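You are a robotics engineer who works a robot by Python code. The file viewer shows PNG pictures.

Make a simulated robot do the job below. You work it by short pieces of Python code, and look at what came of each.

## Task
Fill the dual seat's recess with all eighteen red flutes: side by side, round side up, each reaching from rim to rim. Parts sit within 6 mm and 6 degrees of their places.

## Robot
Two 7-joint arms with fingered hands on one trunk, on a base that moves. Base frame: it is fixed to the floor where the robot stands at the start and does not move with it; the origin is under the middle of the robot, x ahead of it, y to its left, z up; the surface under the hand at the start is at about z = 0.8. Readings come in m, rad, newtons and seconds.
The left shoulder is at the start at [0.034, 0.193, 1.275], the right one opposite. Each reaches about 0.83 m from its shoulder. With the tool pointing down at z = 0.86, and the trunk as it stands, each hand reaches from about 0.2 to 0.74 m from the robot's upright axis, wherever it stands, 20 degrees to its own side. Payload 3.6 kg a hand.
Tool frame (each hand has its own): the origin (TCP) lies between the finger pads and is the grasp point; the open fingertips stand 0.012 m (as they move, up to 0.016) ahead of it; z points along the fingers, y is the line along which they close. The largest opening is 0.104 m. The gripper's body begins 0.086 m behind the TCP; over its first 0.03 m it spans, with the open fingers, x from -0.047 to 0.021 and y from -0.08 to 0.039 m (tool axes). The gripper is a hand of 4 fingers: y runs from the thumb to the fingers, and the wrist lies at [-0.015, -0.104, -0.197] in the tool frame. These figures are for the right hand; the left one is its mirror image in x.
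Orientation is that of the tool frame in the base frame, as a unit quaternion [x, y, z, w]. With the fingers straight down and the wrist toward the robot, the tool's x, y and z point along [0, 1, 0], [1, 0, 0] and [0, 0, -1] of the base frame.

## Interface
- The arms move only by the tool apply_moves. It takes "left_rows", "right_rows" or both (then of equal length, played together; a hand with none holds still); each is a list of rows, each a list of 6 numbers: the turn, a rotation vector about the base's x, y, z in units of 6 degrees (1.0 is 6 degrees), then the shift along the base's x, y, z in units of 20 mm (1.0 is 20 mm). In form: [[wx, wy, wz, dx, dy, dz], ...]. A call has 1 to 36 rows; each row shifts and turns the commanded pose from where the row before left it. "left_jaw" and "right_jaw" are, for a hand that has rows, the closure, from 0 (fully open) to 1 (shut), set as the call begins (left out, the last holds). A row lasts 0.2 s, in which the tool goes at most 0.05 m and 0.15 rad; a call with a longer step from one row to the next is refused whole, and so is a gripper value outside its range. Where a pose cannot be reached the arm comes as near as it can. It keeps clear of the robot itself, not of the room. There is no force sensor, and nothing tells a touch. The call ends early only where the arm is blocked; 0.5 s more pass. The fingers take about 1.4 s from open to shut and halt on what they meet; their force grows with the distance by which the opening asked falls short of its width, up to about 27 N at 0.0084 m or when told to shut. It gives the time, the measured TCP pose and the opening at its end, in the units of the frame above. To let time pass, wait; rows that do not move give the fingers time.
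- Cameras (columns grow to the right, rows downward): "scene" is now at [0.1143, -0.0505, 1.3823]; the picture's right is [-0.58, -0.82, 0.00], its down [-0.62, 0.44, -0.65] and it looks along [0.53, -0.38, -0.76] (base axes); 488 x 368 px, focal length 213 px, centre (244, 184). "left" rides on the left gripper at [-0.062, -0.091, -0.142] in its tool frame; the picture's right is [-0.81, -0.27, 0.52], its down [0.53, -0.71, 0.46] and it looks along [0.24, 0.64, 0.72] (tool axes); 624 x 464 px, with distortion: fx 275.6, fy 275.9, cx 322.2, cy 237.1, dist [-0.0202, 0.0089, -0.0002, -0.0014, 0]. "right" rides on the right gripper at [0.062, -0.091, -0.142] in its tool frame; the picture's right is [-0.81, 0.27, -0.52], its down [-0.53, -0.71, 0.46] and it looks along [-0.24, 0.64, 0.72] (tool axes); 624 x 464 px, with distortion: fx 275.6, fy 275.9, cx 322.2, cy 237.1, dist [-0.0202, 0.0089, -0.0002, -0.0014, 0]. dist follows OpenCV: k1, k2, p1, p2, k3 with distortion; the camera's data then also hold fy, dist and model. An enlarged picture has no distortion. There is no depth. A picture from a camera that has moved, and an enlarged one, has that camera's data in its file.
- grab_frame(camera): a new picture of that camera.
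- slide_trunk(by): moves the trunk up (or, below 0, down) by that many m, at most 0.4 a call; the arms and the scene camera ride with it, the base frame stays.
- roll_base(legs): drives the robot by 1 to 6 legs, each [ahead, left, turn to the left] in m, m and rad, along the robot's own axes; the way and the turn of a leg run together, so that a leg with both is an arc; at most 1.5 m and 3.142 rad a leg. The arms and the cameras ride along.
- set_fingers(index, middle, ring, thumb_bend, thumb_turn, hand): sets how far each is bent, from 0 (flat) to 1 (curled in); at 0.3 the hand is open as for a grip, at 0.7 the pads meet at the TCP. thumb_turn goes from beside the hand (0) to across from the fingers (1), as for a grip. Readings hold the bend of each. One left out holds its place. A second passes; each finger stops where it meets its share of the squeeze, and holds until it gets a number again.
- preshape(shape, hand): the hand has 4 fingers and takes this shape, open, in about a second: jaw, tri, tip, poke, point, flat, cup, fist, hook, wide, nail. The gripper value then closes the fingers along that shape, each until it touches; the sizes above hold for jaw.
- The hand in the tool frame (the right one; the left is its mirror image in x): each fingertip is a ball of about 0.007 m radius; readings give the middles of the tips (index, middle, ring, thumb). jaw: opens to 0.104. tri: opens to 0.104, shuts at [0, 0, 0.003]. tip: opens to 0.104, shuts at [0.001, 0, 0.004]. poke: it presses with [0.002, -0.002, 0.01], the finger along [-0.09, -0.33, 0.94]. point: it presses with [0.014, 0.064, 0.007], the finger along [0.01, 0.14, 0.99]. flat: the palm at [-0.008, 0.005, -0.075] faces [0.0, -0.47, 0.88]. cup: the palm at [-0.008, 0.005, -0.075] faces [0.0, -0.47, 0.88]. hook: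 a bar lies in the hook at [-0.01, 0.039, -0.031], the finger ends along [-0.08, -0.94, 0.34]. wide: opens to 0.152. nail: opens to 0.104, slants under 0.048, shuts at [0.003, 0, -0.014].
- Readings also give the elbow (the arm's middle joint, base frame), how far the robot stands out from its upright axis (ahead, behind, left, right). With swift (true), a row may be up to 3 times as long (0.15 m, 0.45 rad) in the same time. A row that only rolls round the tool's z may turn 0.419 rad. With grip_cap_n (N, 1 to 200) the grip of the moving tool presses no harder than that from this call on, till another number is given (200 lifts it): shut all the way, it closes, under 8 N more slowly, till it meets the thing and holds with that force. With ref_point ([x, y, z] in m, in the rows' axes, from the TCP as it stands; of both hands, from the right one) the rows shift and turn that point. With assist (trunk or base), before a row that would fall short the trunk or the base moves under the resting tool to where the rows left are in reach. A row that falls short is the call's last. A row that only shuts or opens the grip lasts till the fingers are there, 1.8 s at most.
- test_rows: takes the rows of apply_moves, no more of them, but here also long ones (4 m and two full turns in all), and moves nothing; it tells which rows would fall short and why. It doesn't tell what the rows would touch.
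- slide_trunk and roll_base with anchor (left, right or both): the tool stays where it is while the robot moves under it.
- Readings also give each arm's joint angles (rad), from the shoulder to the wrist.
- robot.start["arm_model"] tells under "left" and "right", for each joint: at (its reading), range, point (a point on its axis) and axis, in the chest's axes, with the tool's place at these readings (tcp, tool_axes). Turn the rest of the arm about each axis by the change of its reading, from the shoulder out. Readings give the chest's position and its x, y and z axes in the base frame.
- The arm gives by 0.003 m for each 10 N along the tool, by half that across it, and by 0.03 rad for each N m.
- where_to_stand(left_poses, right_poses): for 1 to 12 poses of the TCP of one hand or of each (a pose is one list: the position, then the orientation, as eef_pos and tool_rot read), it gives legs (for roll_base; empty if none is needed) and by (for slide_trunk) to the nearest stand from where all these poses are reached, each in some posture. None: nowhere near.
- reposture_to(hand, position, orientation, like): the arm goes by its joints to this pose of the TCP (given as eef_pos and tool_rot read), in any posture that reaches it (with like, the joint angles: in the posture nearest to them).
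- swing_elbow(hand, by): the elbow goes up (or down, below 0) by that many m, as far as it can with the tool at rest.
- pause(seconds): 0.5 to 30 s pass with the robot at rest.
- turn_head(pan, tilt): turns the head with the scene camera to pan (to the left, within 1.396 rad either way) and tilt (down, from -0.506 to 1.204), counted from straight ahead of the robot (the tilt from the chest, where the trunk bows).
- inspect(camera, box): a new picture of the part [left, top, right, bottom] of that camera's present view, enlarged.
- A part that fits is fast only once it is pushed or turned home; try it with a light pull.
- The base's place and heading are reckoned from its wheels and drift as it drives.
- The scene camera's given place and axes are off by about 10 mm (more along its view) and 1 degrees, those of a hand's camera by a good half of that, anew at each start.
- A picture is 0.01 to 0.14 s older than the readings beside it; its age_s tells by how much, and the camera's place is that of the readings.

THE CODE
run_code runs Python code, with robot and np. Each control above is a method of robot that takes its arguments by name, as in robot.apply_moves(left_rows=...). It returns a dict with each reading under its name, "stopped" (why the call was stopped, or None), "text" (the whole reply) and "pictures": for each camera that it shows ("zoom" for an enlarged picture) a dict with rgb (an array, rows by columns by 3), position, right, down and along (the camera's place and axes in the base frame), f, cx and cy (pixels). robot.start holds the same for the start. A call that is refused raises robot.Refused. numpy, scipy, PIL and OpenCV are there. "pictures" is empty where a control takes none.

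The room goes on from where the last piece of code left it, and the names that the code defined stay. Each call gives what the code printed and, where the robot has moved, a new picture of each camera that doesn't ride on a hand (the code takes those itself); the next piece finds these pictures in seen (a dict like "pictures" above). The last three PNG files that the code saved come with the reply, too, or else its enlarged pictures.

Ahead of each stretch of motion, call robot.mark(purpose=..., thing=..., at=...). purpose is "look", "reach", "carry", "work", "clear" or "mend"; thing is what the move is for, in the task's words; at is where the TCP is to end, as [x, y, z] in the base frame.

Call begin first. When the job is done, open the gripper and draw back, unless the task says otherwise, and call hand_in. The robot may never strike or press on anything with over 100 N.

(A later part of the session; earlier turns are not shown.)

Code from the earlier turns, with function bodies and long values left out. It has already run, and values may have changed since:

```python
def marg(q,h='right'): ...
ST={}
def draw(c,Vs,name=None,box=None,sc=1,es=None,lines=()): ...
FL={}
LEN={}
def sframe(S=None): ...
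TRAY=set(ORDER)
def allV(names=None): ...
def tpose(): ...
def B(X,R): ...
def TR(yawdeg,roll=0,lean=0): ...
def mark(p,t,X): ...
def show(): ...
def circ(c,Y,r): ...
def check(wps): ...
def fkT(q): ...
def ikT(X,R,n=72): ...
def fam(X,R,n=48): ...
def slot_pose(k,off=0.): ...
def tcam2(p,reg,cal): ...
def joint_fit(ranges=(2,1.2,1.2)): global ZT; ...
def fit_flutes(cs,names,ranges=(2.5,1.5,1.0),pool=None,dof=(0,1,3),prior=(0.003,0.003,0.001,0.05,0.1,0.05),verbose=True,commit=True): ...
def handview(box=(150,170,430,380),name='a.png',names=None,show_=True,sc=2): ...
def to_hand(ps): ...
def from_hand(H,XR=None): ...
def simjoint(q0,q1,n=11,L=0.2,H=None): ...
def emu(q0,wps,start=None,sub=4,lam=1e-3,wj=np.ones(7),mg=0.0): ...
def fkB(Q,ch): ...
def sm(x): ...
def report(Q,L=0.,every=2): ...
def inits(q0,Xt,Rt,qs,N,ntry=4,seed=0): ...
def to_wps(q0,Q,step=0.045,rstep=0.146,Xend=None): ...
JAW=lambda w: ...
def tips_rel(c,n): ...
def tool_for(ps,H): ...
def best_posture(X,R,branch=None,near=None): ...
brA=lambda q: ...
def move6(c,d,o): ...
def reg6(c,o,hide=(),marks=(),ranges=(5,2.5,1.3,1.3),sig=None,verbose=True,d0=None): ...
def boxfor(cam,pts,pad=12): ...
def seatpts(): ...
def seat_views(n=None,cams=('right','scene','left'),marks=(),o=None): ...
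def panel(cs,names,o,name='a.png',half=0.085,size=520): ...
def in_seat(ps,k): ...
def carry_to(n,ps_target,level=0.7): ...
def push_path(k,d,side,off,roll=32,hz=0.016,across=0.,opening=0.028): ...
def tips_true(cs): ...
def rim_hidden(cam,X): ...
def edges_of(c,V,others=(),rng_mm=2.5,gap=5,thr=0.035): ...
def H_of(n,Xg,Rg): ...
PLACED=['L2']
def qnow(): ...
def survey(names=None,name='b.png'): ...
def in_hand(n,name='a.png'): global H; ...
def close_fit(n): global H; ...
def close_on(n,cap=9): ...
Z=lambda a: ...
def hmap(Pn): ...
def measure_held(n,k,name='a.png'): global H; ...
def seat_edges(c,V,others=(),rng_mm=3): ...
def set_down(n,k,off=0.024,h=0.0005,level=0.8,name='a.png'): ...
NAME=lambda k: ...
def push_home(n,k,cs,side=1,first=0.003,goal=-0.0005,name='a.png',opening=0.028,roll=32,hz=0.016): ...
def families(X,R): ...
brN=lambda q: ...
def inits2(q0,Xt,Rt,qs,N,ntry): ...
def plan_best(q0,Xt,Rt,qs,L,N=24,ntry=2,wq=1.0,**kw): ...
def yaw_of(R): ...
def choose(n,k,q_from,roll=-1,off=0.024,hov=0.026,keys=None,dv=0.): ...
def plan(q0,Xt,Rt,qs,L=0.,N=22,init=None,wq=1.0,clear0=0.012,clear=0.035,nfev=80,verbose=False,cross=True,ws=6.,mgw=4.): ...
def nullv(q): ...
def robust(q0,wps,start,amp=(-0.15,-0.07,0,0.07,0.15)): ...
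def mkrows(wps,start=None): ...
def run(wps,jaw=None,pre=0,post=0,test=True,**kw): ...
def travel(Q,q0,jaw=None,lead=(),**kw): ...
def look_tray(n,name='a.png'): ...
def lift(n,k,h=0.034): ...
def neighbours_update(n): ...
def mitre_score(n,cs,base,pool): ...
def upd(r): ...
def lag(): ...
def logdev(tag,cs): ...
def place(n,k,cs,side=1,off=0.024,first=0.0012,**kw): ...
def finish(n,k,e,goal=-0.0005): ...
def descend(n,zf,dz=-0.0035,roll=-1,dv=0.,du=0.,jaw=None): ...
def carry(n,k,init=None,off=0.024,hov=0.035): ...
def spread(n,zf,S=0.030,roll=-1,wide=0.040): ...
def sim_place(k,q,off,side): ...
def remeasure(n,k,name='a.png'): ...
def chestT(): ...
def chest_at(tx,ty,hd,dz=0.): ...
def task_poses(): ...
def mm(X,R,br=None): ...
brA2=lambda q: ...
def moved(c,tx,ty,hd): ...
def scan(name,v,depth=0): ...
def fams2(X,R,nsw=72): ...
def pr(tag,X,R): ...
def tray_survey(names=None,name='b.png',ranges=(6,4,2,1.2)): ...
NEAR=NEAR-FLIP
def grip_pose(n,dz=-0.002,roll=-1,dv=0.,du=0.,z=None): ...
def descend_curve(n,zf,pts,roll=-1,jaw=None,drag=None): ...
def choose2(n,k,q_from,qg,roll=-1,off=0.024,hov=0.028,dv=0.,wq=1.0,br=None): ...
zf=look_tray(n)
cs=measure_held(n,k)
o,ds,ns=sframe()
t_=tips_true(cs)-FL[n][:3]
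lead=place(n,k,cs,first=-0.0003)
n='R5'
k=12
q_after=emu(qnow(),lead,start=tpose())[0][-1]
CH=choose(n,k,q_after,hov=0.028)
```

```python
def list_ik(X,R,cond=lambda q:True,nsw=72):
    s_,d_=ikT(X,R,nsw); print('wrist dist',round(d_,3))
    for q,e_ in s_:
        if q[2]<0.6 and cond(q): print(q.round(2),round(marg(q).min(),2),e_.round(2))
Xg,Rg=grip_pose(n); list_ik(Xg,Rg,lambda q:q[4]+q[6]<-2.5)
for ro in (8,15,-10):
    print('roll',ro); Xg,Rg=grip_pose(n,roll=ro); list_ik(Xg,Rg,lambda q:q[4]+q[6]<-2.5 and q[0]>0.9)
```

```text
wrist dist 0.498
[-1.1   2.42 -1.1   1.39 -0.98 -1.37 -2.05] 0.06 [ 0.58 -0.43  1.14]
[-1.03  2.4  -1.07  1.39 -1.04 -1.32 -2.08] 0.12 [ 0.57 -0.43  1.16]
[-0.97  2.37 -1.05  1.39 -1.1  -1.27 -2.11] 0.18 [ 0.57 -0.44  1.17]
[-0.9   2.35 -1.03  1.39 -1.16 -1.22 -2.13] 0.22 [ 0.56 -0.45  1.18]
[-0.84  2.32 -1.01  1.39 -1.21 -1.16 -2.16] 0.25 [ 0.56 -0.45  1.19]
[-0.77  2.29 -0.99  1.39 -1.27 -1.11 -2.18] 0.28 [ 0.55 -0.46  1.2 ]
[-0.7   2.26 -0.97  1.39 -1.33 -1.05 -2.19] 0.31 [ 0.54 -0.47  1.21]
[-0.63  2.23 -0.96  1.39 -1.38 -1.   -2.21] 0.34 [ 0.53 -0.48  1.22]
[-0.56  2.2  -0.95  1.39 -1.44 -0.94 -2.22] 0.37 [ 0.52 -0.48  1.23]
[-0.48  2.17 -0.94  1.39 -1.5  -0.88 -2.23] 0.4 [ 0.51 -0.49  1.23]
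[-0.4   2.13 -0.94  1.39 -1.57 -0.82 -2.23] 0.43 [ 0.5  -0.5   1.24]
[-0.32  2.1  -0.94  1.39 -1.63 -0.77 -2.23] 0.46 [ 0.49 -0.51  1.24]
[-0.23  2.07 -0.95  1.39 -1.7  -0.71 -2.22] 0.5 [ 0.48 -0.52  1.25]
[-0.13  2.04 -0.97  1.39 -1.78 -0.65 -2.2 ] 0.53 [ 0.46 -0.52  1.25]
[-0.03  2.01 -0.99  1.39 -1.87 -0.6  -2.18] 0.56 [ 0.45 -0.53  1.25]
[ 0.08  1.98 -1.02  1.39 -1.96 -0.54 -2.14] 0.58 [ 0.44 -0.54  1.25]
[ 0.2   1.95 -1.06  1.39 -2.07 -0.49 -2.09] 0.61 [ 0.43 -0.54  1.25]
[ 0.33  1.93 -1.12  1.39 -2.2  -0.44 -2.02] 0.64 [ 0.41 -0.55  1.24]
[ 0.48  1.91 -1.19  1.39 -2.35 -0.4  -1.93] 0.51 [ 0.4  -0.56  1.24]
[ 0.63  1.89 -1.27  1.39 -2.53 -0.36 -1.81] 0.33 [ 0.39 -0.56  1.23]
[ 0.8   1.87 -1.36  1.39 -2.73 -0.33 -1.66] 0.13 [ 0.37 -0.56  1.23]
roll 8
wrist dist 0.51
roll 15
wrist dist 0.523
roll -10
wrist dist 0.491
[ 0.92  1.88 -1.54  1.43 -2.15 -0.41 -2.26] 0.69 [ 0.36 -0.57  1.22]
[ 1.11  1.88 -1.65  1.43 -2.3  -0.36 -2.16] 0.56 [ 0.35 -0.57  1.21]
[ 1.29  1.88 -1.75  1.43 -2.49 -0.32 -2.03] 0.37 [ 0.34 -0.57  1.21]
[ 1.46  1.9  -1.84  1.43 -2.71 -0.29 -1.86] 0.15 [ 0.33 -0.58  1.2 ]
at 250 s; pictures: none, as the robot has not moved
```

```python
Xg,Rg=grip_pose(n)
for le in (-20,-12,12,20):
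    for ro in (-1,):
        R=TR(np.degrees(FL[n][3]),ro,le); s_,d_=ikT(Xg,R,72)
        ss=[(marg(q).min(),q,e_) for q,e_ in s_ if q[2]<0.6 and q[4]+q[6]<-2.5 and q[5]>0]
        print(le,ro,R[:,2].round(2),round(d_,3),[(round(a,2),q.round(2).tolist(),e_.round(2).tolist()) for a,q,e_ in sorted(ss,key=lambda a:-a[0])[:2]])
c_=[c for c in CH if c[1]==(-1,-1,-1)][0]; report(c_[3],every=2); report(c_[4],LEN[n],every=2)
```

```text
-20 -1 [ 0.01 -0.34 -0.94] 0.445 [(np.float64(0.46), [1.58, 1.92, -1.79, 1.68, -2.41, 0.3, -2.46], [0.32, -0.58, 1.19]), (np.float64(0.39), [1.75, 1.94, -1.89, 1.68, -2.32, 0.35, -2.61], [0.3, -0.58, 1.18])]
-12 -1 [ 0.02 -0.21 -0.98] 0.465 []
12 -1 [ 0.02  0.21 -0.98] 0.535 []
20 -1 [ 0.02  0.34 -0.94] 0.559 []
0 [ 0.597 -0.056  0.925] yaw -79 z [-0.06  0.4  -0.92] clr 0.034 q [ 2.37  0.51 -1.94  2.11 -1.47  1.49  0.05] el [ 0.61 -0.32  1.23]
2 [ 0.539 -0.041  0.981] yaw -74 z [-0.07  0.22 -0.97] clr 0.09 q [ 2.49  0.3  -1.83  2.13 -1.23  1.67  0.14] el [ 0.6  -0.25  1.28]
4 [ 0.498 -0.043  1.043] yaw -59 z [-0.23  0.17 -0.96] clr 0.152 q [ 2.56  0.31 -1.65  2.16 -1.05  1.78 -0.08] el [ 0.59 -0.26  1.3 ]
6 [ 0.488 -0.074  1.092] yaw -36 z [-0.46  0.18 -0.87] clr 0.214 q [ 2.51  0.56 -1.43  2.22 -1.    1.82 -0.55] el [ 0.59 -0.34  1.28]
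8 [ 0.507 -0.133  1.116] yaw -14 z [-0.52  0.17 -0.84] clr 0.241 q [ 2.42  0.9  -1.23  2.32 -1.06  1.84 -1.12] el [ 0.56 -0.43  1.24]
10 [ 0.548 -0.215  1.114] yaw -2 z [-0.46  0.16 -0.87] clr 0.239 q [ 2.31  1.27 -1.13  2.33 -1.17  1.81 -1.69] el [ 0.49 -0.52  1.2 ]
12 [ 0.591 -0.307  1.091] yaw -2 z [-0.28  0.16 -0.95] clr 0.258 q [ 2.24  1.64 -1.14  2.33 -1.38  1.68 -2.1 ] el [ 0.39 -0.57  1.17]
14 [ 0.629 -0.393  1.042] yaw -8 z [-0.07  0.11 -0.99] clr 0.194 q [ 2.16  1.91 -1.3   2.34 -1.7   1.4  -2.27] el [ 0.31 -0.58  1.16]
16 [ 0.657 -0.461  0.977] yaw -12 z [ 0.12 -0.01 -0.99] clr 0.147 q [ 2.09  2.06 -1.58  2.34 -2.15  1.04 -2.22] el [ 0.27 -0.58  1.16]
18 [ 0.661 -0.521  0.923] yaw -8 z [ 0.3  -0.06 -0.95] clr 0.097 q [ 2.11  2.19 -1.89  2.21 -2.48  0.56 -2.26] el [ 0.23 -0.57  1.15]
20 [ 0.651 -0.581  0.888] yaw 0 z [ 0.32 -0.04 -0.95] clr 0.041 q [ 1.78  2.14 -1.86  1.93 -2.34  0.07 -2.43] el [ 0.24 -0.57  1.19]
22 [ 0.646 -0.641  0.863] yaw 1 z [ 0.13 -0.04 -0.99] clr 0.016 q [ 0.96  2.01 -1.44  1.64 -2.33 -0.23 -2.12] el [ 0.34 -0.56  1.26]
23 [ 0.645 -0.671  0.851] yaw 0 z [ 0.02 -0.   -1.  ] clr 0.003 q [ 0.56  1.97 -1.23  1.43 -2.47 -0.39 -1.81] el [ 0.39 -0.55  1.26]
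0 [ 0.644 -0.633  0.865] yaw 0 z [ 0.12 -0.01 -0.99] clr 0.004 q [ 0.93  2.02 -1.42  1.66 -2.34 -0.24 -2.08] el [ 0.34 -0.56  1.26]
2 [ 0.647 -0.572  0.884] yaw 0 z [ 0.28 -0.01 -0.96] clr 0.024 q [ 1.69  2.12 -1.81  1.94 -2.34  0.06 -2.36] el [ 0.25 -0.57  1.21]
4 [ 0.656 -0.52   0.912] yaw -8 z [ 0.27 -0.03 -0.96] clr 0.051 q [ 2.02  2.17 -1.86  2.19 -2.48  0.52 -2.2 ] el [ 0.23 -0.57  1.16]
6 [ 0.655 -0.469  0.959] yaw -15 z [ 0.12 -0.01 -0.99] clr 0.095 q [ 2.    2.06 -1.6   2.33 -2.22  0.98 -2.13] el [ 0.27 -0.58  1.17]
8 [ 0.636 -0.413  1.016] yaw -15 z [-0.06  0.11 -0.99] clr 0.145 q [ 2.06  1.94 -1.33  2.34 -1.82  1.33 -2.16] el [ 0.3  -0.58  1.17]
10 [ 0.609 -0.339  1.061] yaw -12 z [-0.24  0.2  -0.95] clr 0.186 q [ 2.13  1.72 -1.17  2.33 -1.52  1.61 -2.03] el [ 0.37 -0.57  1.17]
12 [ 0.579 -0.252  1.085] yaw -13 z [-0.41  0.24 -0.88] clr 0.213 q [ 2.19  1.42 -1.12  2.32 -1.31  1.78 -1.7 ] el [ 0.46 -0.54  1.18]
14 [ 0.545 -0.17   1.092] yaw -21 z [-0.49  0.28 -0.82] clr 0.199 q [ 2.25  1.1  -1.16  2.33 -1.19  1.83 -1.21] el [ 0.53 -0.48  1.2 ]
16 [ 0.517 -0.106  1.078] yaw -36 z [-0.44  0.31 -0.84] clr 0.175 q [ 2.34  0.79 -1.29  2.33 -1.14  1.83 -0.65] el [ 0.58 -0.4   1.23]
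18 [ 0.512 -0.072  1.04 ] yaw -54 z [-0.27  0.3  -0.92] clr 0.131 q [ 2.38  0.55 -1.47  2.3  -1.19  1.83 -0.17] el [ 0.6  -0.33  1.25]
20 [ 0.541 -0.067  0.985] yaw -69 z [-0.11  0.23 -0.97] clr 0.078 q [ 2.33  0.43 -1.66  2.22 -1.32  1.83  0.08] el [ 0.61 -0.29  1.23]
22 [ 0.596 -0.087  0.929] yaw -77 z [-0.02  0.1  -0.99] clr 0.023 q [ 2.25  0.4  -1.84  2.05 -1.47  1.86  0.08] el [ 0.62 -0.28  1.21]
23 [ 0.628 -0.103  0.903] yaw -80 z [ 0.   -0.02 -1.  ] clr 0.012 q [ 2.21  0.37 -1.93  1.91 -1.53  1.9   0.03] el [ 0.62 -0.27  1.19]
at 250 s; pictures: none, as the robot has not moved
```

```python
for ro in (-10,-5,-1,5):
    row=[]
    for le in (-10,-13,-16,-19):
        R=TR(np.degrees(FL[n][3]),ro,le); s_,d_=ikT(Xg,R,90)
        ss=[(min(marg(q).min(),q[5]),q) for q,e_ in s_ if q[2]<0.6 and q[4]+q[6]<-2.5 and q[5]>0]
        row.append((round(float(max(ss,key=lambda a:a[0])[0]),2),max(ss,key=lambda a:a[0])[1][[0,4,5,6]].round(1).tolist()) if ss else None)
    print(ro,row)
```

```text
-10 [None, (0.07, [1.8, -2.0, 0.1, -2.9]), (0.15, [1.9, -2.3, 0.2, -2.7]), (0.23, [2.1, -2.4, 0.2, -2.7])]
-5 [None, (0.1, [1.6, -1.9, 0.1, -2.8]), (0.21, [1.8, -2.1, 0.2, -2.8]), (0.28, [1.9, -2.4, 0.3, -2.6])]
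-1 [None, (0.1, [1.2, -1.8, 0.1, -2.8]), (0.24, [1.6, -2.1, 0.2, -2.7]), (0.33, [1.7, -2.3, 0.3, -2.7])]
5 [None, None, (0.24, [1.1, -1.9, 0.2, -2.7]), (0.33, [1.3, -2.1, 0.3, -2.6])]
at 250 s; pictures: none, as the robot has not moved
```

```python
mark('reach',NAME(k),grip_pose(n)[0])
try:
    travel(CH[0][3],q_after,lead=lead,jaw=JAW(0.033))
except AssertionError as ex: print(ex); raise
survey(name=None); zf=look_tray(n); print(zf,np.round(lag()*1000,1),ST['right_fingertips'])
```

```text
rows 35 emu err 0.0001 end [ 2.21  2.01 -2.    1.43 -1.29  0.64  2.67]
t 257.6 T [ 0.6443 -0.6703  0.8488] yaw -0.47 z [ 0.0216 -0.0002 -0.9998] open 0.0313 q [2.135, 1.997, -1.988, 1.435, -1.222, 0.592, 2.635] elbow [ 0.29 -0.58  1.14]
seat check [ 0.1 -0.  -0.  -0.  -0.  -0. ] {0: [-0.2, -0.3, 0.4], 1: [-0.2, 0.0, 0.0], 2: [-0.3, 0.6, 0.6], 3: [-0.5, -0.0, 0.2], 4: [-0.9, 0.4, 0.1], 5: [-1.5, 0.4, 0.0], 6: [-1.4, -0.8, 0.6], 7: [-1.0, 0.7, -0.2], 8: [-0.5, -0.2, 0.5], 9: [-0.9, -0.9, 0.7], 10: [-1.0, 0.3, 0.0], 11: [-1.8, -0.0, -0.0]}
R5 shift mm [ 0.1  0.  -0.2] deg [-0.02  0.    0.  ] sd [0.1 0.1 0.2 1. ] n 75 res 0.28
tips (along, across, over the round centre) mm [[-11.6, 24.3, 23.5], [6.7, 24.6, 22.0], [-2.4, -23.1, 24.0]]
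0.8067956872218391 [-0.3 -0.1  2.5] [[0.0088, 0.0231, 0.0036], [-0.0095, 0.0234, 0.0051], [-0.0253, -0.0076, -0.0551], [-0.0004, -0.0243, 0.0021]]
at 258 s; pictures: scene, a.png
```

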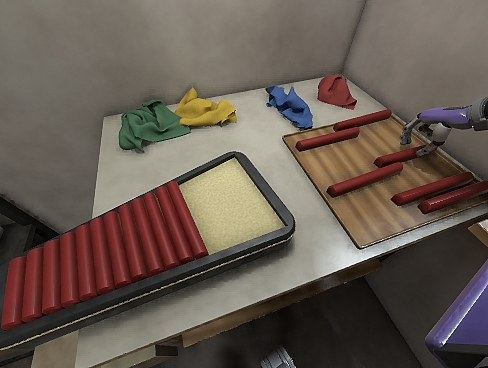

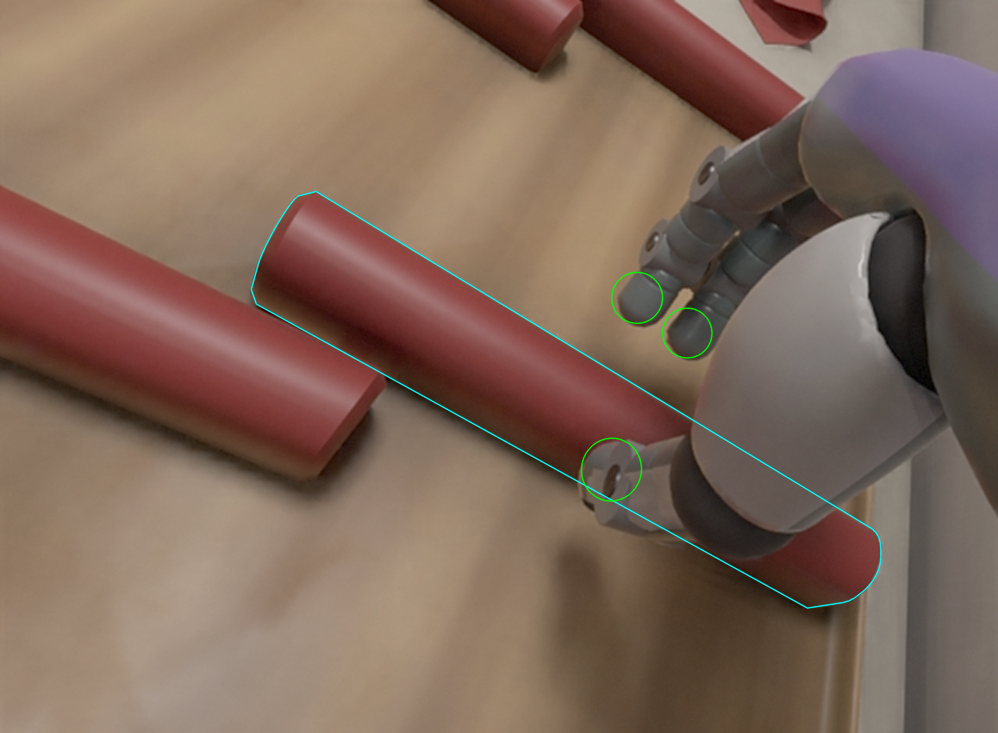

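```python
dz=descend(n,zf,dz=-0.004)
assert dz<-0.0015
close_on(n); lift(n,k)
carry(n,k,CH[0][4],off=0.024)
cs=measure_held(n,k); print(np.round(lag()*1000,1))
o,ds,ns=sframe(); t_=tips_true(cs)-FL[n][:3]; print('tips',np.round(np.c_[t_@ds,t_@ns,t_[:,2]]*1000,1).tolist())
```

```text
t 258.7 T [ 0.6441 -0.6736  0.8217] yaw -0.31 z [ 0.0138 -0.0045 -0.9999] open 0.0313 q [2.169, 1.957, -2.103, 1.382, -1.154, 0.527, 2.569] elbow [ 0.3  -0.58  1.14]
R5 shift mm [-0.1 -0.1  0.2] deg [0.05 0.   0.  ] sd [0.1 0.1 0.2 1.2] n 63 res 0.21
tips (along, across, over the round centre) mm [[-7.0, 22.1, -4.1], [11.3, 22.5, -5.5], [2.4, -25.2, -3.2]]
dz -3.7 lag [-0.6  0.6  0.6]
t 260.0 T [ 0.6439 -0.6736  0.8216] yaw -0.47 z [ 0.0127 -0.0062 -0.9999] open 0.021 q [2.169, 1.958, -2.103, 1.382, -1.155, 0.527, 2.569] elbow [ 0.3  -0.58  1.14]
R5 shift mm [-0.1 -0.   0.1] deg [0.03 0.   0.  ] sd [0.1 0.1 0.2 1.1] n 63 res 0.17
tips (along, across, over the round centre) mm [[-7.1, 18.3, -4.7], [10.6, 16.8, -4.4], [1.9, -18.1, -4.3]]
t 261.1 T [ 0.6419 -0.6737  0.8563] yaw -0.47 z [ 0.0127 -0.0062 -0.9999] open 0.0212 q [2.128, 1.997, -1.965, 1.433, -1.243, 0.616, 2.649] elbow [ 0.28 -0.58  1.15]
R5 shift mm [ 0.2 -0.4 -0.1] deg [-0.24 -0.79  0.05] sd [ 0.1  0.1  0.3  3.5 14.   5.3] n 92 res 0.19
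in hand [0.0015 0.0001 0.0145] opening 0.0212
carry cost 7.2
rows 35 emu err 0.0001 end [ 2.31  0.3  -2.07  1.89 -1.45  1.77  0.01]
t 268.6 T [ 0.6301 -0.1019  0.8996] yaw -79.59 z [-0.0015 -0.0234 -0.9997] open 0.0203 q [2.281, 0.318, -2.04, 1.89, -1.478, 1.799, 0.012] elbow [ 0.62 -0.26  1.22]
right reg mm/mrad [-0.7 -0.9 -0.9 -0.2  2.4  1.1] n 237 res 0.24
scene reg mm/mrad [ 0.1  0.1 -0.1  0.   0.1 -0.1] n 144 res 0.04
left reg mm/mrad [ 1.2 -0.2 -0.1 -0.1  0.5  0.2] n 65 res 0.18
R5 shift mm [-1.3  1.2  0.9] deg [1.34 1.74 0.45] sd [0.1 0.1 0.1 1.1 8.3 1.1] n 180 res 0.31
slot 12 [23.4  1.9 33.6  0.3  1.5  0.5]
[-1.5  0.2  1.4]
tips [[17.9, 7.1, 10.4], [17.7, -9.3, 10.3], [-17.6, -2.0, 10.8]]
at 269 s; pictures: scene, b.png, a.png
```

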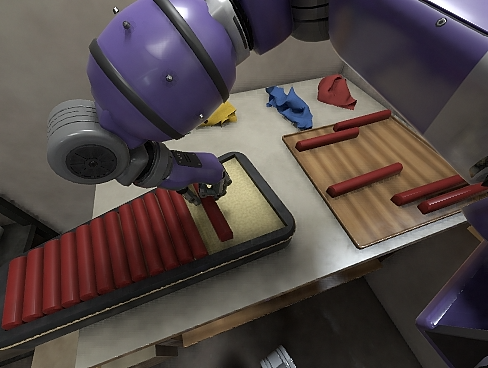

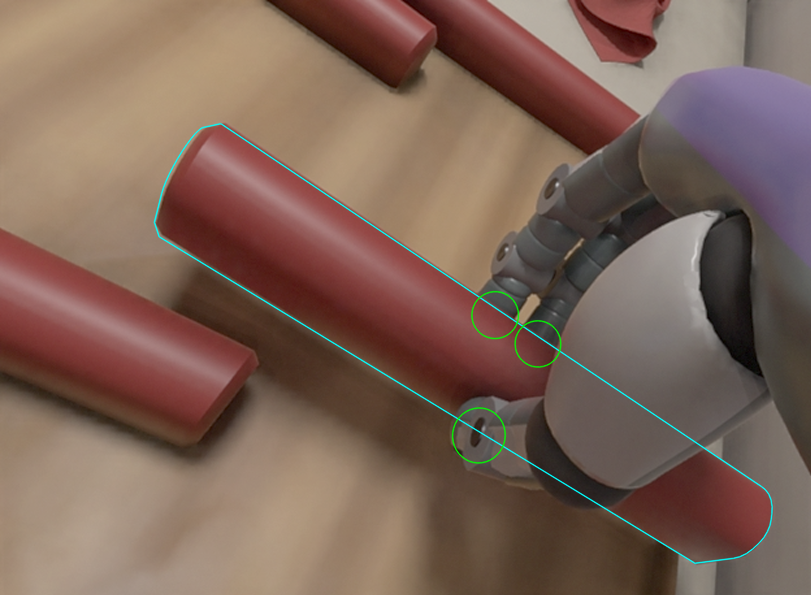

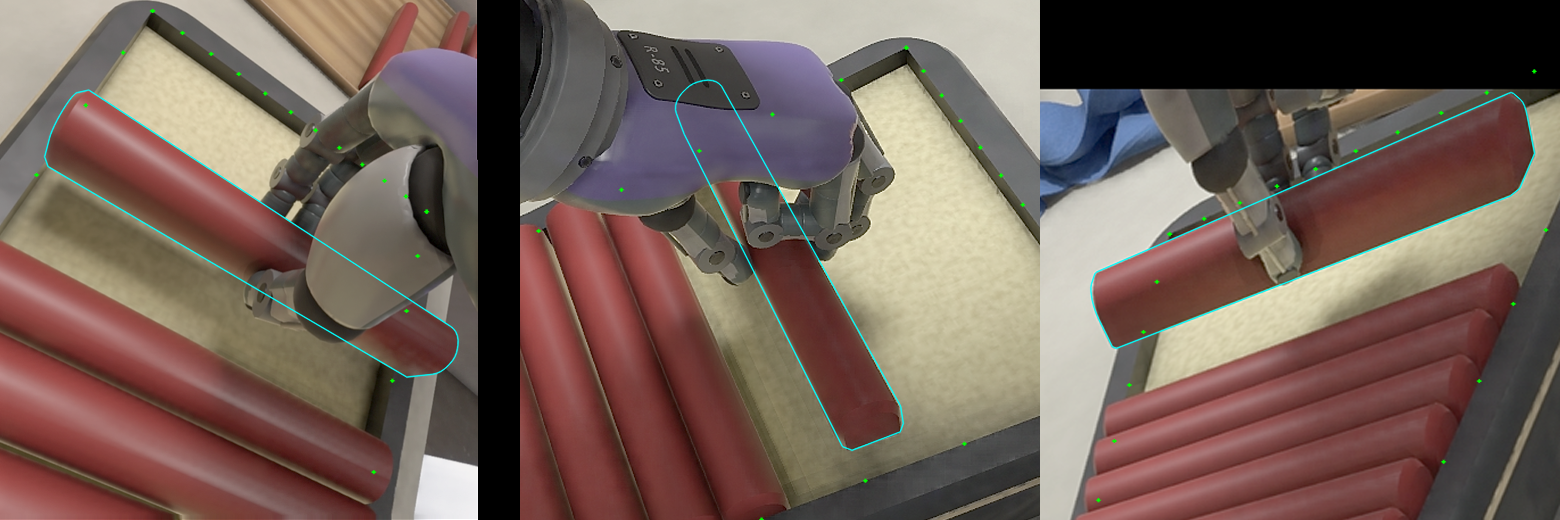

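```python
lead=place(n,k,cs,first=-0.001)
FLIP={'L3','R1'}; NEAR=NEAR-FLIP
n='R1'; k=13
q_after=emu(qnow(),lead,start=tpose())[0][-1]
Xg,Rg=grip_pose(n); list_ik(Xg,Rg,lambda q:q[5]>0 and q[4]<0 and abs(q[6])<1.5)
```

```text
true-commanded hover [ 0.8 -1.1 -2.3]
t 269.7 T [ 0.6269 -0.1039  0.8688] yaw -79.59 z [-0.0079 -0.0086 -0.9999] open 0.0203 q [2.218, 0.318, -2.07, 1.88, -1.538, 1.751, 0.024] elbow [ 0.62 -0.26  1.2 ]
right reg mm/mrad [-1.8 -1.5 -0.5 -1.1  1.8 -0.4] n 234 res 0.26
scene reg mm/mrad [ 0.   0.  -0.1 -0.   0.1 -0.1] n 145 res 0.04
left reg mm/mrad [ 1.1 -0.2  0.  -0.   0.4  0.1] n 90 res 0.09
R5 shift mm [-0.7 -1.8  1.5] deg [0.07 5.4  0.16] sd [0.1 0.1 0.1 1.2 7.1 1.5] n 136 res 0.18
down 12 [25.7 -1.   2.   0.1  5.4  0.2]
true-commanded down [-1.9 -2.8  0.8]
t 272.5 T [ 0.6254 -0.0788  0.8806] yaw -80.43 z [-0.0934  0.5208 -0.8485] open 0.0261 q [2.218, 0.7, -1.937, 2.086, -1.611, 1.367, -0.106] elbow [ 0.6  -0.37  1.19]
right reg mm/mrad [-1.1 -0.7 -0.7  3.2  1.9  1.5] n 226 res 0.13
scene reg mm/mrad [ 0.1  0.   0.   0.  -0.  -0.1] n 127 res 0.04
left reg mm/mrad [ 1.  -0.1 -0.  -0.   0.4  0.3] n 101 res 0.06
R5 shift mm [-0.4  1.7  0. ] deg [0.34 0.   0.  ] sd [0.1 0.  0.8] n 135 res 0.44
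pushed 12 [-2.8 -0.1  0.   0.3  0.   0. ] tips [[19.6, 9.7, 13.2], [19.9, -8.4, 12.9], [-16.8, 0.5, 37.5]]
true-commanded pushed [-1.9 -0.2 -1.4]
wrist dist 0.508
[-0.63  2.29 -0.83  1.33 -0.04  1.01 -0.87] 0.27 [ 0.55 -0.46  1.22]
[-0.57  2.26 -0.8   1.33 -0.14  1.01 -0.8 ] 0.31 [ 0.54 -0.47  1.23]
[-0.51  2.22 -0.78  1.33 -0.24  1.02 -0.74] 0.35 [ 0.53 -0.48  1.23]
[-0.45  2.18 -0.76  1.33 -0.34  1.04 -0.68] 0.38 [ 0.52 -0.49  1.24]
[-0.39  2.14 -0.74  1.33 -0.44  1.06 -0.62] 0.42 [ 0.51 -0.5   1.24]
[-0.32  2.11 -0.73  1.33 -0.53  1.09 -0.56] 0.46 [ 0.5  -0.5   1.24]
[-0.25  2.07 -0.72  1.33 -0.62  1.12 -0.51] 0.5 [ 0.49 -0.51  1.24]
[-0.18  2.03 -0.72  1.33 -0.71  1.15 -0.46] 0.54 [ 0.47 -0.52  1.24]
[-0.1   1.99 -0.72  1.33 -0.79  1.19 -0.41] 0.58 [ 0.46 -0.53  1.24]
[-0.01  1.95 -0.73  1.33 -0.87  1.23 -0.37] 0.62 [ 0.45 -0.54  1.23]
[ 0.09  1.91 -0.75  1.33 -0.95  1.28 -0.34] 0.65 [ 0.44 -0.54  1.23]
[ 0.2   1.87 -0.79  1.33 -1.03  1.32 -0.31] 0.68 [ 0.43 -0.55  1.22]
[ 0.34  1.84 -0.85  1.33 -1.1   1.37 -0.28] 0.64 [ 0.42 -0.56  1.22]
[ 0.5   1.81 -0.94  1.33 -1.17  1.42 -0.25] 0.59 [ 0.41 -0.56  1.21]
[ 0.7   1.78 -1.06  1.33 -1.24  1.47 -0.23] 0.53 [ 0.4  -0.57  1.2 ]
[ 0.94  1.76 -1.23  1.33 -1.31  1.53 -0.22] 0.48 [ 0.39 -0.57  1.19]
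[ 1.23  1.74 -1.44  1.33 -1.38  1.58 -0.2 ] 0.42 [ 0.38 -0.57  1.18]
[ 1.53  1.74 -1.67  1.33 -1.44  1.64 -0.2 ] 0.37 [ 0.37 -0.57  1.17]
[ 1.82  1.75 -1.88  1.33 -1.51  1.69 -0.19] 0.31 [ 0.36 -0.58  1.16]
[ 2.07  1.77 -2.06  1.33 -1.58  1.75 -0.19] 0.26 [ 0.35 -0.58  1.15]
[ 2.27  1.8  -2.19  1.33 -1.64  1.8  -0.19] 0.2 [ 0.35 -0.58  1.13]
[ 2.44  1.83 -2.28  1.33 -1.71  1.86 -0.2 ] 0.15 [ 0.34 -0.58  1.12]
[ 2.58  1.87 -2.34  1.33 -1.78  1.92 -0.21] 0.09 [ 0.34 -0.57  1.11]
[ 2.7   1.91 -2.38  1.33 -1.85  1.97 -0.22] 0.04 [ 0.33 -0.57  1.09]
at 273 s; pictures: scene, a.png
```

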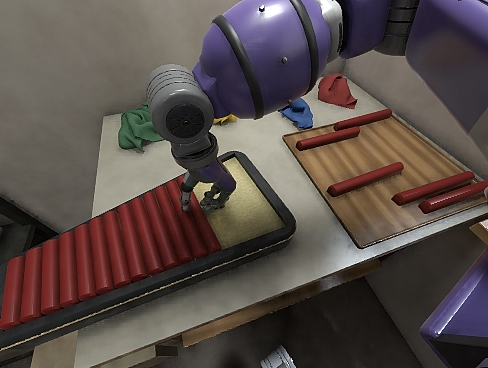

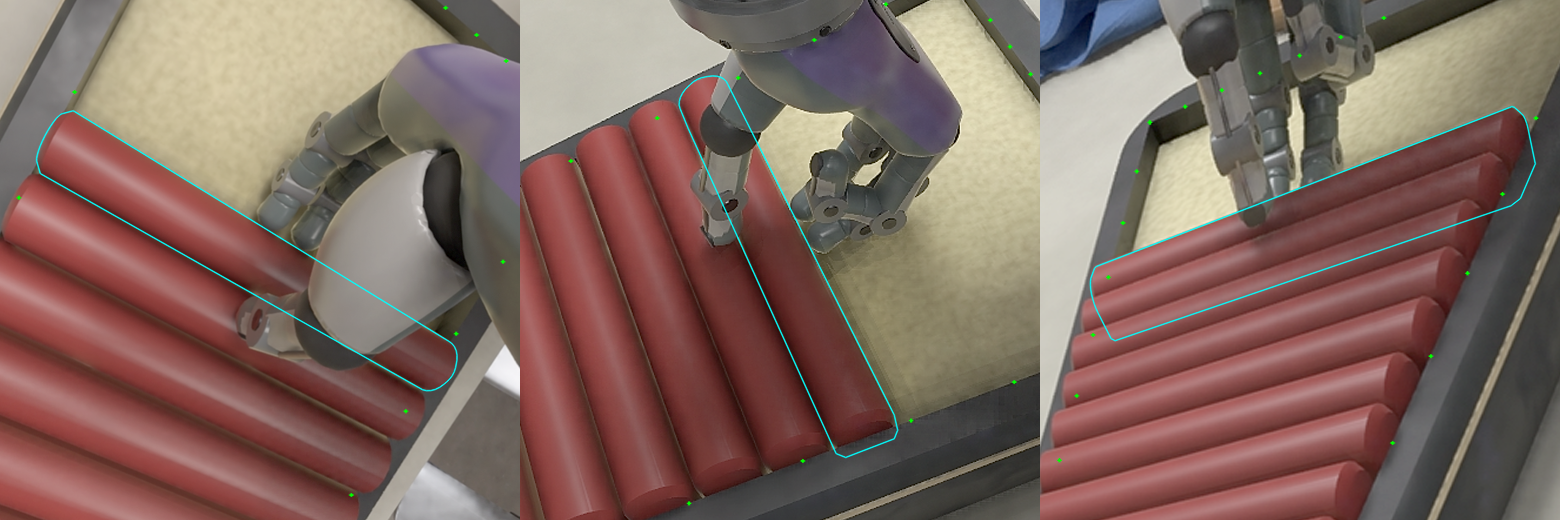

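```python
CH=choose2(n,k,q_after,np.array([2.07,1.77,-2.06,1.33,-1.58,1.75,-0.19]),dv=-0.0035,wq=0.7,hov=0.026)
report(CH[0][3],every=3); report(CH[0][4],LEN[n],every=3)
```

```text
cost 3.9 3.8 rows 16 16 turn 95 hover [ 2.28  1.85 -2.08  1.39 -1.7   1.91 -0.19] pick [ 2.28  1.8  -2.19  1.33 -1.64  1.81 -0.19] m 0.2 place [ 2.27  0.43 -2.    1.97 -1.53  1.85  0.01]
0 [ 0.627 -0.11   0.904] yaw -85 z [-0.05  0.5  -0.87] clr 0.014 q [ 2.28  0.78 -1.93  2.14 -1.56  1.44 -0.06] el [ 0.59 -0.4   1.2 ]
3 [ 0.627 -0.181  0.912] yaw -100 z [ 0.06  0.41 -0.91] clr 0.037 q [ 2.34  0.94 -1.97  2.2  -1.51  1.55  0.09] el [ 0.57 -0.44  1.2 ]
6 [ 0.624 -0.254  0.911] yaw -115 z [ 0.13  0.33 -0.94] clr 0.035 q [ 2.37  1.13 -2.02  2.21 -1.5   1.63  0.17] el [ 0.53 -0.49  1.19]
9 [ 0.619 -0.325  0.897] yaw -129 z [ 0.18  0.26 -0.95] clr 0.071 q [ 2.37  1.33 -2.06  2.18 -1.53  1.69  0.21] el [ 0.48 -0.53  1.18]
12 [ 0.611 -0.397  0.886] yaw -143 z [ 0.21  0.19 -0.96] clr 0.039 q [ 2.37  1.52 -2.07  2.1  -1.56  1.73  0.2 ] el [ 0.43 -0.56  1.16]
15 [ 0.601 -0.471  0.884] yaw -156 z [ 0.26  0.14 -0.96] clr 0.036 q [ 2.38  1.71 -2.04  2.   -1.61  1.79  0.14] el [ 0.38 -0.57  1.14]
18 [ 0.582 -0.549  0.882] yaw -166 z [ 0.3   0.08 -0.95] clr 0.034 q [ 2.38  1.86 -1.99  1.86 -1.67  1.82  0.04] el [ 0.33 -0.58  1.13]
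21 [ 0.537 -0.627  0.865] yaw -174 z [ 0.21  0.02 -0.98] clr 0.017 q [ 2.34  1.93 -1.98  1.65 -1.72  1.85 -0.1 ] el [ 0.31 -0.58  1.13]
23 [ 0.488 -0.674  0.849] yaw -180 z [-0.02 -0.   -1.  ] clr 0.001 q [ 2.28  1.85 -2.08  1.39 -1.7   1.91 -0.19] el [ 0.33 -0.58  1.13]
0 [ 0.511 -0.633  0.863] yaw -176 z [ 0.14  0.02 -0.99] clr -0.0 q [ 2.32  1.96 -1.98  1.64 -1.72  1.89 -0.11] el [ 0.3  -0.58  1.13]
3 [ 0.559 -0.541  0.882] yaw -167 z [ 0.33  0.07 -0.94] clr 0.027 q [ 2.38  1.97 -1.96  1.99 -1.71  1.82  0.08] el [ 0.3  -0.58  1.12]
6 [ 0.588 -0.47   0.89 ] yaw -156 z [ 0.28  0.13 -0.95] clr 0.029 q [ 2.4   1.77 -2.02  2.07 -1.63  1.81  0.17] el [ 0.36 -0.57  1.14]
9 [ 0.607 -0.409  0.898] yaw -144 z [ 0.19  0.16 -0.97] clr 0.057 q [ 2.39  1.54 -2.05  2.09 -1.55  1.81  0.19] el [ 0.43 -0.56  1.16]
12 [ 0.62  -0.35   0.912] yaw -131 z [ 0.12  0.18 -0.98] clr 0.028 q [ 2.39  1.33 -2.04  2.11 -1.49  1.81  0.17] el [ 0.48 -0.53  1.18]
15 [ 0.627 -0.288  0.918] yaw -118 z [ 0.06  0.16 -0.99] clr 0.03 q [ 2.36  1.09 -2.02  2.12 -1.45  1.8   0.17] el [ 0.54 -0.48  1.2 ]
18 [ 0.63  -0.225  0.918] yaw -105 z [ 0.02  0.12 -0.99] clr 0.028 q [ 2.33  0.84 -2.    2.1  -1.45  1.8   0.15] el [ 0.58 -0.42  1.21]
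21 [ 0.632 -0.166  0.909] yaw -90 z [ 0.    0.06 -1.  ] clr 0.019 q [ 2.29  0.6  -1.99  2.03 -1.49  1.81  0.08] el [ 0.61 -0.35  1.21]
23 [ 0.632 -0.129  0.903] yaw -80 z [ 0.   -0.02 -1.  ] clr 0.012 q [ 2.27  0.43 -2.    1.97 -1.53  1.85  0.01] el [ 0.62 -0.29  1.21]
at 273 s; pictures: none, as the robot has not moved
```

```python
CH=choose2(n,k,q_after,np.array([2.07,1.77,-2.06,1.33,-1.58,1.75,-0.19]),dv=-0.0035,wq=0.7,hov=0.028)
mark('reach',NAME(k),grip_pose(n)[0]+[0.007,0,0])
travel(CH[0][3],q_after,lead=lead)
survey(name=None); zf=look_tray(n); print(zf,np.round(lag()*1000,1),ST['right_fingertips'])
```

```text
cost 3.9 3.8 rows 16 16 turn 95 hover [ 2.28  1.86 -2.07  1.39 -1.7   1.92 -0.19] pick [ 2.28  1.8  -2.19  1.33 -1.64  1.81 -0.19] m 0.2 place [ 2.27  0.43 -2.    1.97 -1.53  1.85  0.01]
rows 18 emu err 0.0 end [ 2.32  1.86 -2.09  1.39 -1.72  1.93 -0.19]
t 276.6 T [ 0.4872 -0.6711  0.8518] yaw -179.64 z [-0.0161 -0.0061 -0.9999] open 0.0261 q [2.084, 1.829, -1.97, 1.401, -1.63, 1.845, -0.176] elbow [ 0.34 -0.58  1.15]
seat check [ 0.1  0.  -0.   0.   0.  -0.1] {0: [-0.2, -0.3, 0.5], 1: [-0.3, 0.1, 0.0], 2: [-0.4, 0.6, 0.6], 3: [-0.5, -0.1, 0.2], 4: [-1.0, 0.5, 0.1], 5: [-1.5, 0.6, -0.0], 6: [-1.5, -0.8, 0.6], 7: [-1.0, 0.7, -0.2], 8: [-0.5, -0.2, 0.5], 9: [-1.0, -0.8, 0.7], 10: [-1.6, 0.3, 0.4], 11: [-0.6, -0.8, 0.1], 12: [-3.2, -0.2, 0.3]}
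R1 shift mm [-1.  -0.5 -2. ] deg [-0.07  0.    0.  ] sd [0.1 0.1 0.2 1. ] n 64 res 0.29
tips (along, across, over the round centre) mm [[-5.4, 27.4, 27.4], [12.7, 28.1, 27.1], [4.5, -16.2, 28.0]]
R2 spacing 37.6 yaw -0.3
0.8050653766153184 [ 1.8 -3.7  0.1] [[0.0093, 0.0217, 0.0043], [-0.0088, 0.0223, 0.0045], [-0.0258, -0.0071, -0.0562], [-0.0002, -0.0219, 0.003]]
at 277 s; pictures: scene, a.png
```

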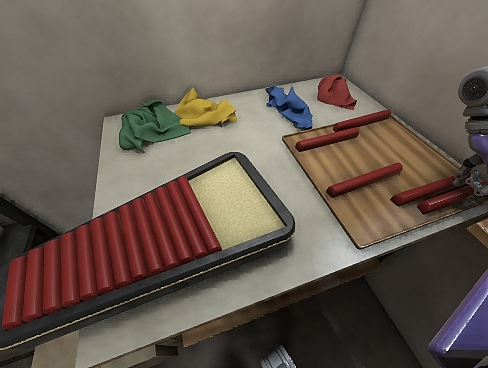

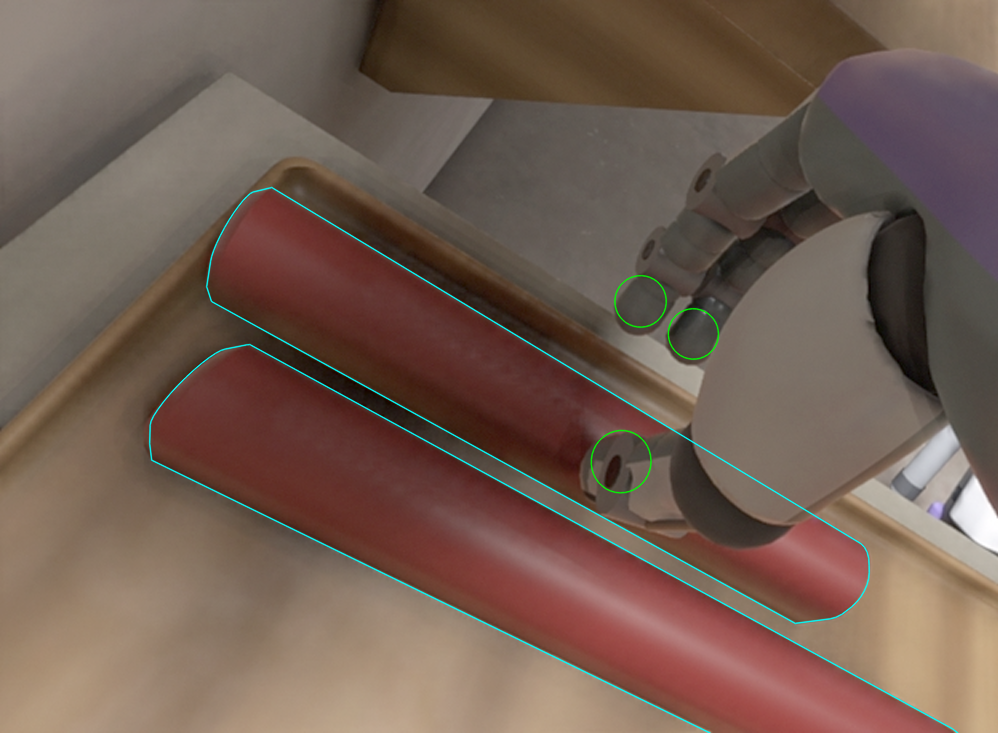

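```python
dz=descend_curve(n,zf,[(0.0033,0.017),(0.003,0.0102),(-0.004,0.0095),(-0.011,0.0095),(-0.009,0.006),(-0.0072,-0.0035)],drag=-0.0072)
FL['R2'][0]+=0.015
p,c=handview(box=(70,140,450,425),show_=False); fit_flutes([c],['R2'],ranges=(8,5,3,1.5),pool=list(TRAY),prior=(.005,.002,.001,.1,.1,.1))
X_,R_=tpose(); tips=np.array(ST['right_fingertips'])[[0,1,3]]@R_.T+X_
draw(c,list(allV([n,'R2']).values()),'a.png',sc=1.4,lines=[circ(c,t,0.007) for t in tips])
```

```text
t 278.2 T [ 0.5004 -0.6767  0.8213] yaw -180.06 z [-0.0133  0.0017 -0.9999] open 0.0261 q [2.039, 1.726, -2.073, 1.274, -1.541, 1.714, -0.209] elbow [ 0.36 -0.57  1.15]
R1 shift mm [0.1 0.1 0.2] deg [0.04 0.   0.  ] sd [0.1 0.1 0.3 1.5] n 48 res 0.15
tips (along, across, over the round centre) mm [[-11.3, 22.9, -3.4], [6.8, 22.3, -3.5], [-4.6, -21.3, -2.6]]
dz -2.3 lag [ 0.4 -1.3 -0.5]
R2 shift mm [-0.5 -0.5  0. ] deg [5.93 0.   0.  ] sd [0.  0.1 0.7] n 82 res 0.22
at 278 s; pictures: scene, a.png
```

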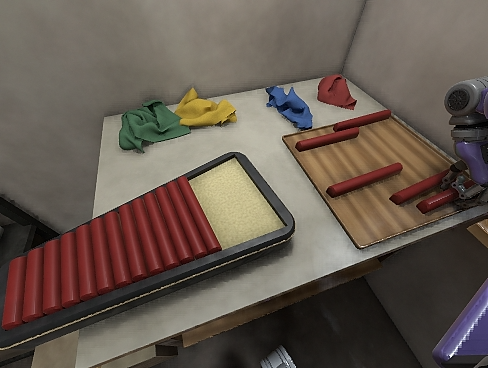

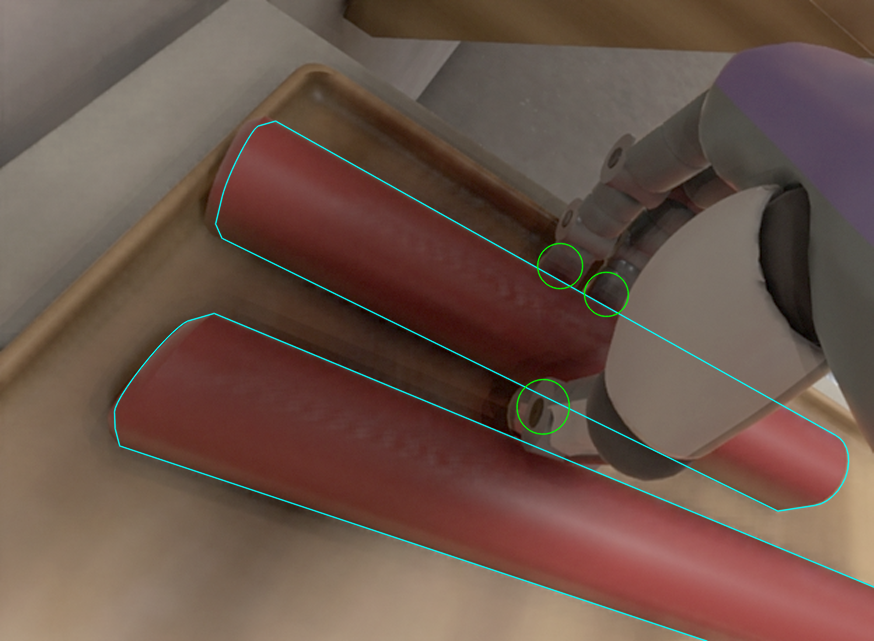

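```python
close_on(n); lift(n,k)
carry(n,k,CH[0][4],off=0.024)
cs=measure_held(n,k); print(np.round(lag()*1000,1))
o,ds,ns=sframe(); t_=tips_true(cs)-FL[n][:3]; print('tips',np.round(np.c_[t_@ds,t_@ns,t_[:,2]]*1000,1).tolist())
```

```text
t 279.3 T [ 0.5003 -0.6768  0.8215] yaw -180.22 z [-0.0133  0.0017 -0.9999] open 0.0187 q [2.039, 1.728, -2.072, 1.274, -1.541, 1.714, -0.209] elbow [ 0.37 -0.57  1.15]
R1 shift mm [0.4 0.3 1.2] deg [0.28 0.   0.  ] sd [0.1 0.1 0.3 1.3] n 65 res 0.33
tips (along, across, over the round centre) mm [[-11.7, 18.8, -4.2], [5.3, 17.3, -4.0], [-3.6, -17.7, -4.0]]
t 280.5 T [ 0.5003 -0.6777  0.8558] yaw -180.06 z [-0.015   0.0028 -0.9999] open 0.0192 q [2.047, 1.78, -1.943, 1.321, -1.6, 1.838, -0.209] elbow [ 0.35 -0.58  1.15]
R1 shift mm [ 0.4 -0.4 -0.3] deg [ 0.11 -0.97  0.65] sd [ 0.2  0.1  0.3  2.8 11.3  4.7] n 79 res 0.13
in hand [-0.0029 -0.0017  0.0153] opening 0.0192
carry cost 5.2
rows 18 emu err 0.0001 end [ 2.2   0.42 -1.95  1.9  -1.52  1.9   0.03]
t 284.5 T [ 0.6345 -0.1294  0.8999] yaw -84.92 z [-0.0104 -0.0334 -0.9994] open 0.0192 q [2.318, 0.38, -2.089, 1.902, -1.438, 1.778, 0.03] elbow [ 0.62 -0.28  1.22]
right reg mm/mrad [-1.6 -2.  -1.1 -3.5  2.4 -0. ] n 177 res 0.33
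scene reg mm/mrad [ 0.   0.2  0.1  0.  -0.1 -0.1] n 120 res 0.05
left reg mm/mrad [ 1.  -0.6  0.  -0.1  0.5  0.1] n 38 res 0.18
R1 shift mm [ 2.2 -0.7  0.6] deg [-0.71  1.62 -0.75] sd [0.1 0.1 0.1 1.5 8.  2.2] n 93 res 0.2
slot 13 [26.7 -0.8 32.5 -2.3  1.7 -0.8]
[1.8 1.2 1.5]
tips [[16.7, 8.4, 11.0], [16.2, -8.2, 11.5], [-18.5, 1.8, 10.8]]
at 284 s; pictures: scene, b.png, a.png
```

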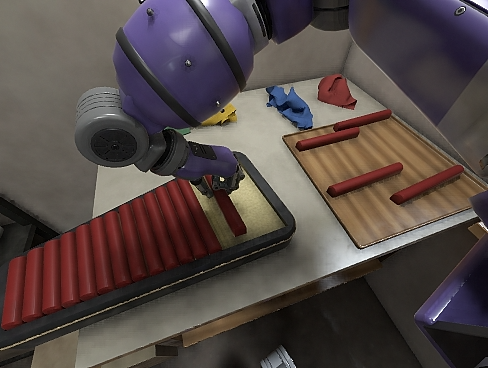

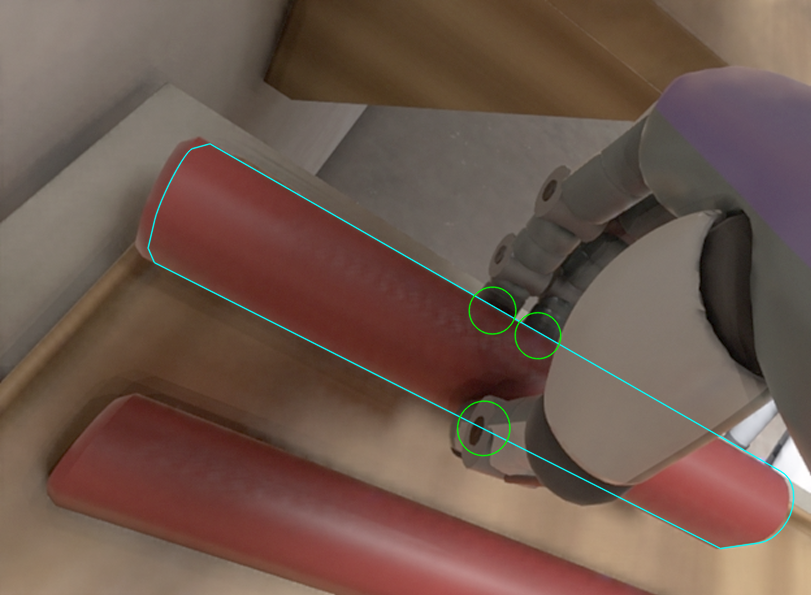

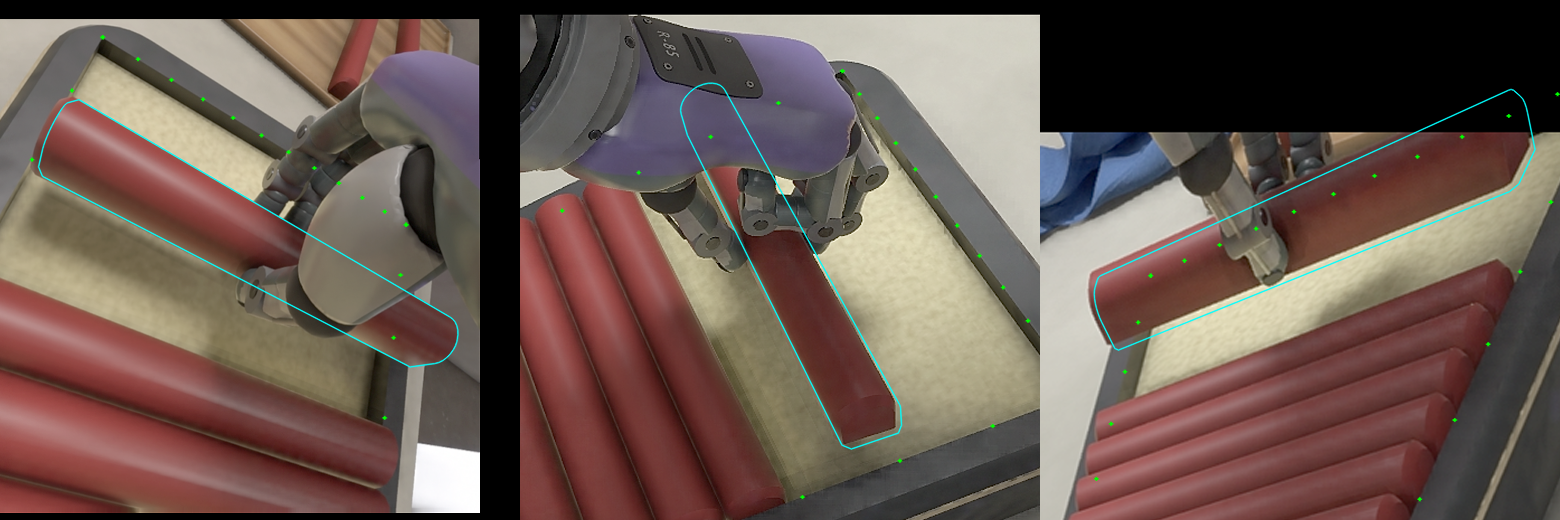

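```python
def refit(n,k,cs,ranges=(7,5,3,2,1.2,1.0),prior=(.005,.005,.005,.05,.03,.05),name='a.png',dof=range(6)):
    for _ in range(2): fit_flutes(cs,[n],pool=[n]+PLACED,dof=dof,ranges=ranges if _==0 else (2.5,1.5,1.0),prior=prior)
    e=in_seat(FL[n],k); o,ds,ns=sframe(); t_=tips_true(cs)-FL[n][:3]; print('slot',k,e,'tips',np.round(np.c_[t_@ds,t_@ns,t_[:,2]]*1000,1).tolist())
    if name: panel(cs,[n],FL[n][:3],name,half=max(0.085,LEN[n]*0.6))
    return e
e=refit(n,k,cs)
```

```text
R1 shift mm [1.  1.9 4.1] deg [0.91 2.82 0.67] sd [0.1 0.1 0.1 1.3 9.6 1.3] n 152 res 0.52
R1 shift mm [ 0.  -0.4  0.1] deg [-0.09  1.63 -0.09] sd [0.1 0.1 0.1 1.2 8.3 1.3] n 152 res 0.52
slot 13 [25.4  0.5 36.7 -1.5  6.1 -0.2] tips [[18.1, 7.1, 6.8], [17.6, -9.5, 7.3], [-17.1, 0.5, 6.6]]
at 284 s; pictures: a.png
```

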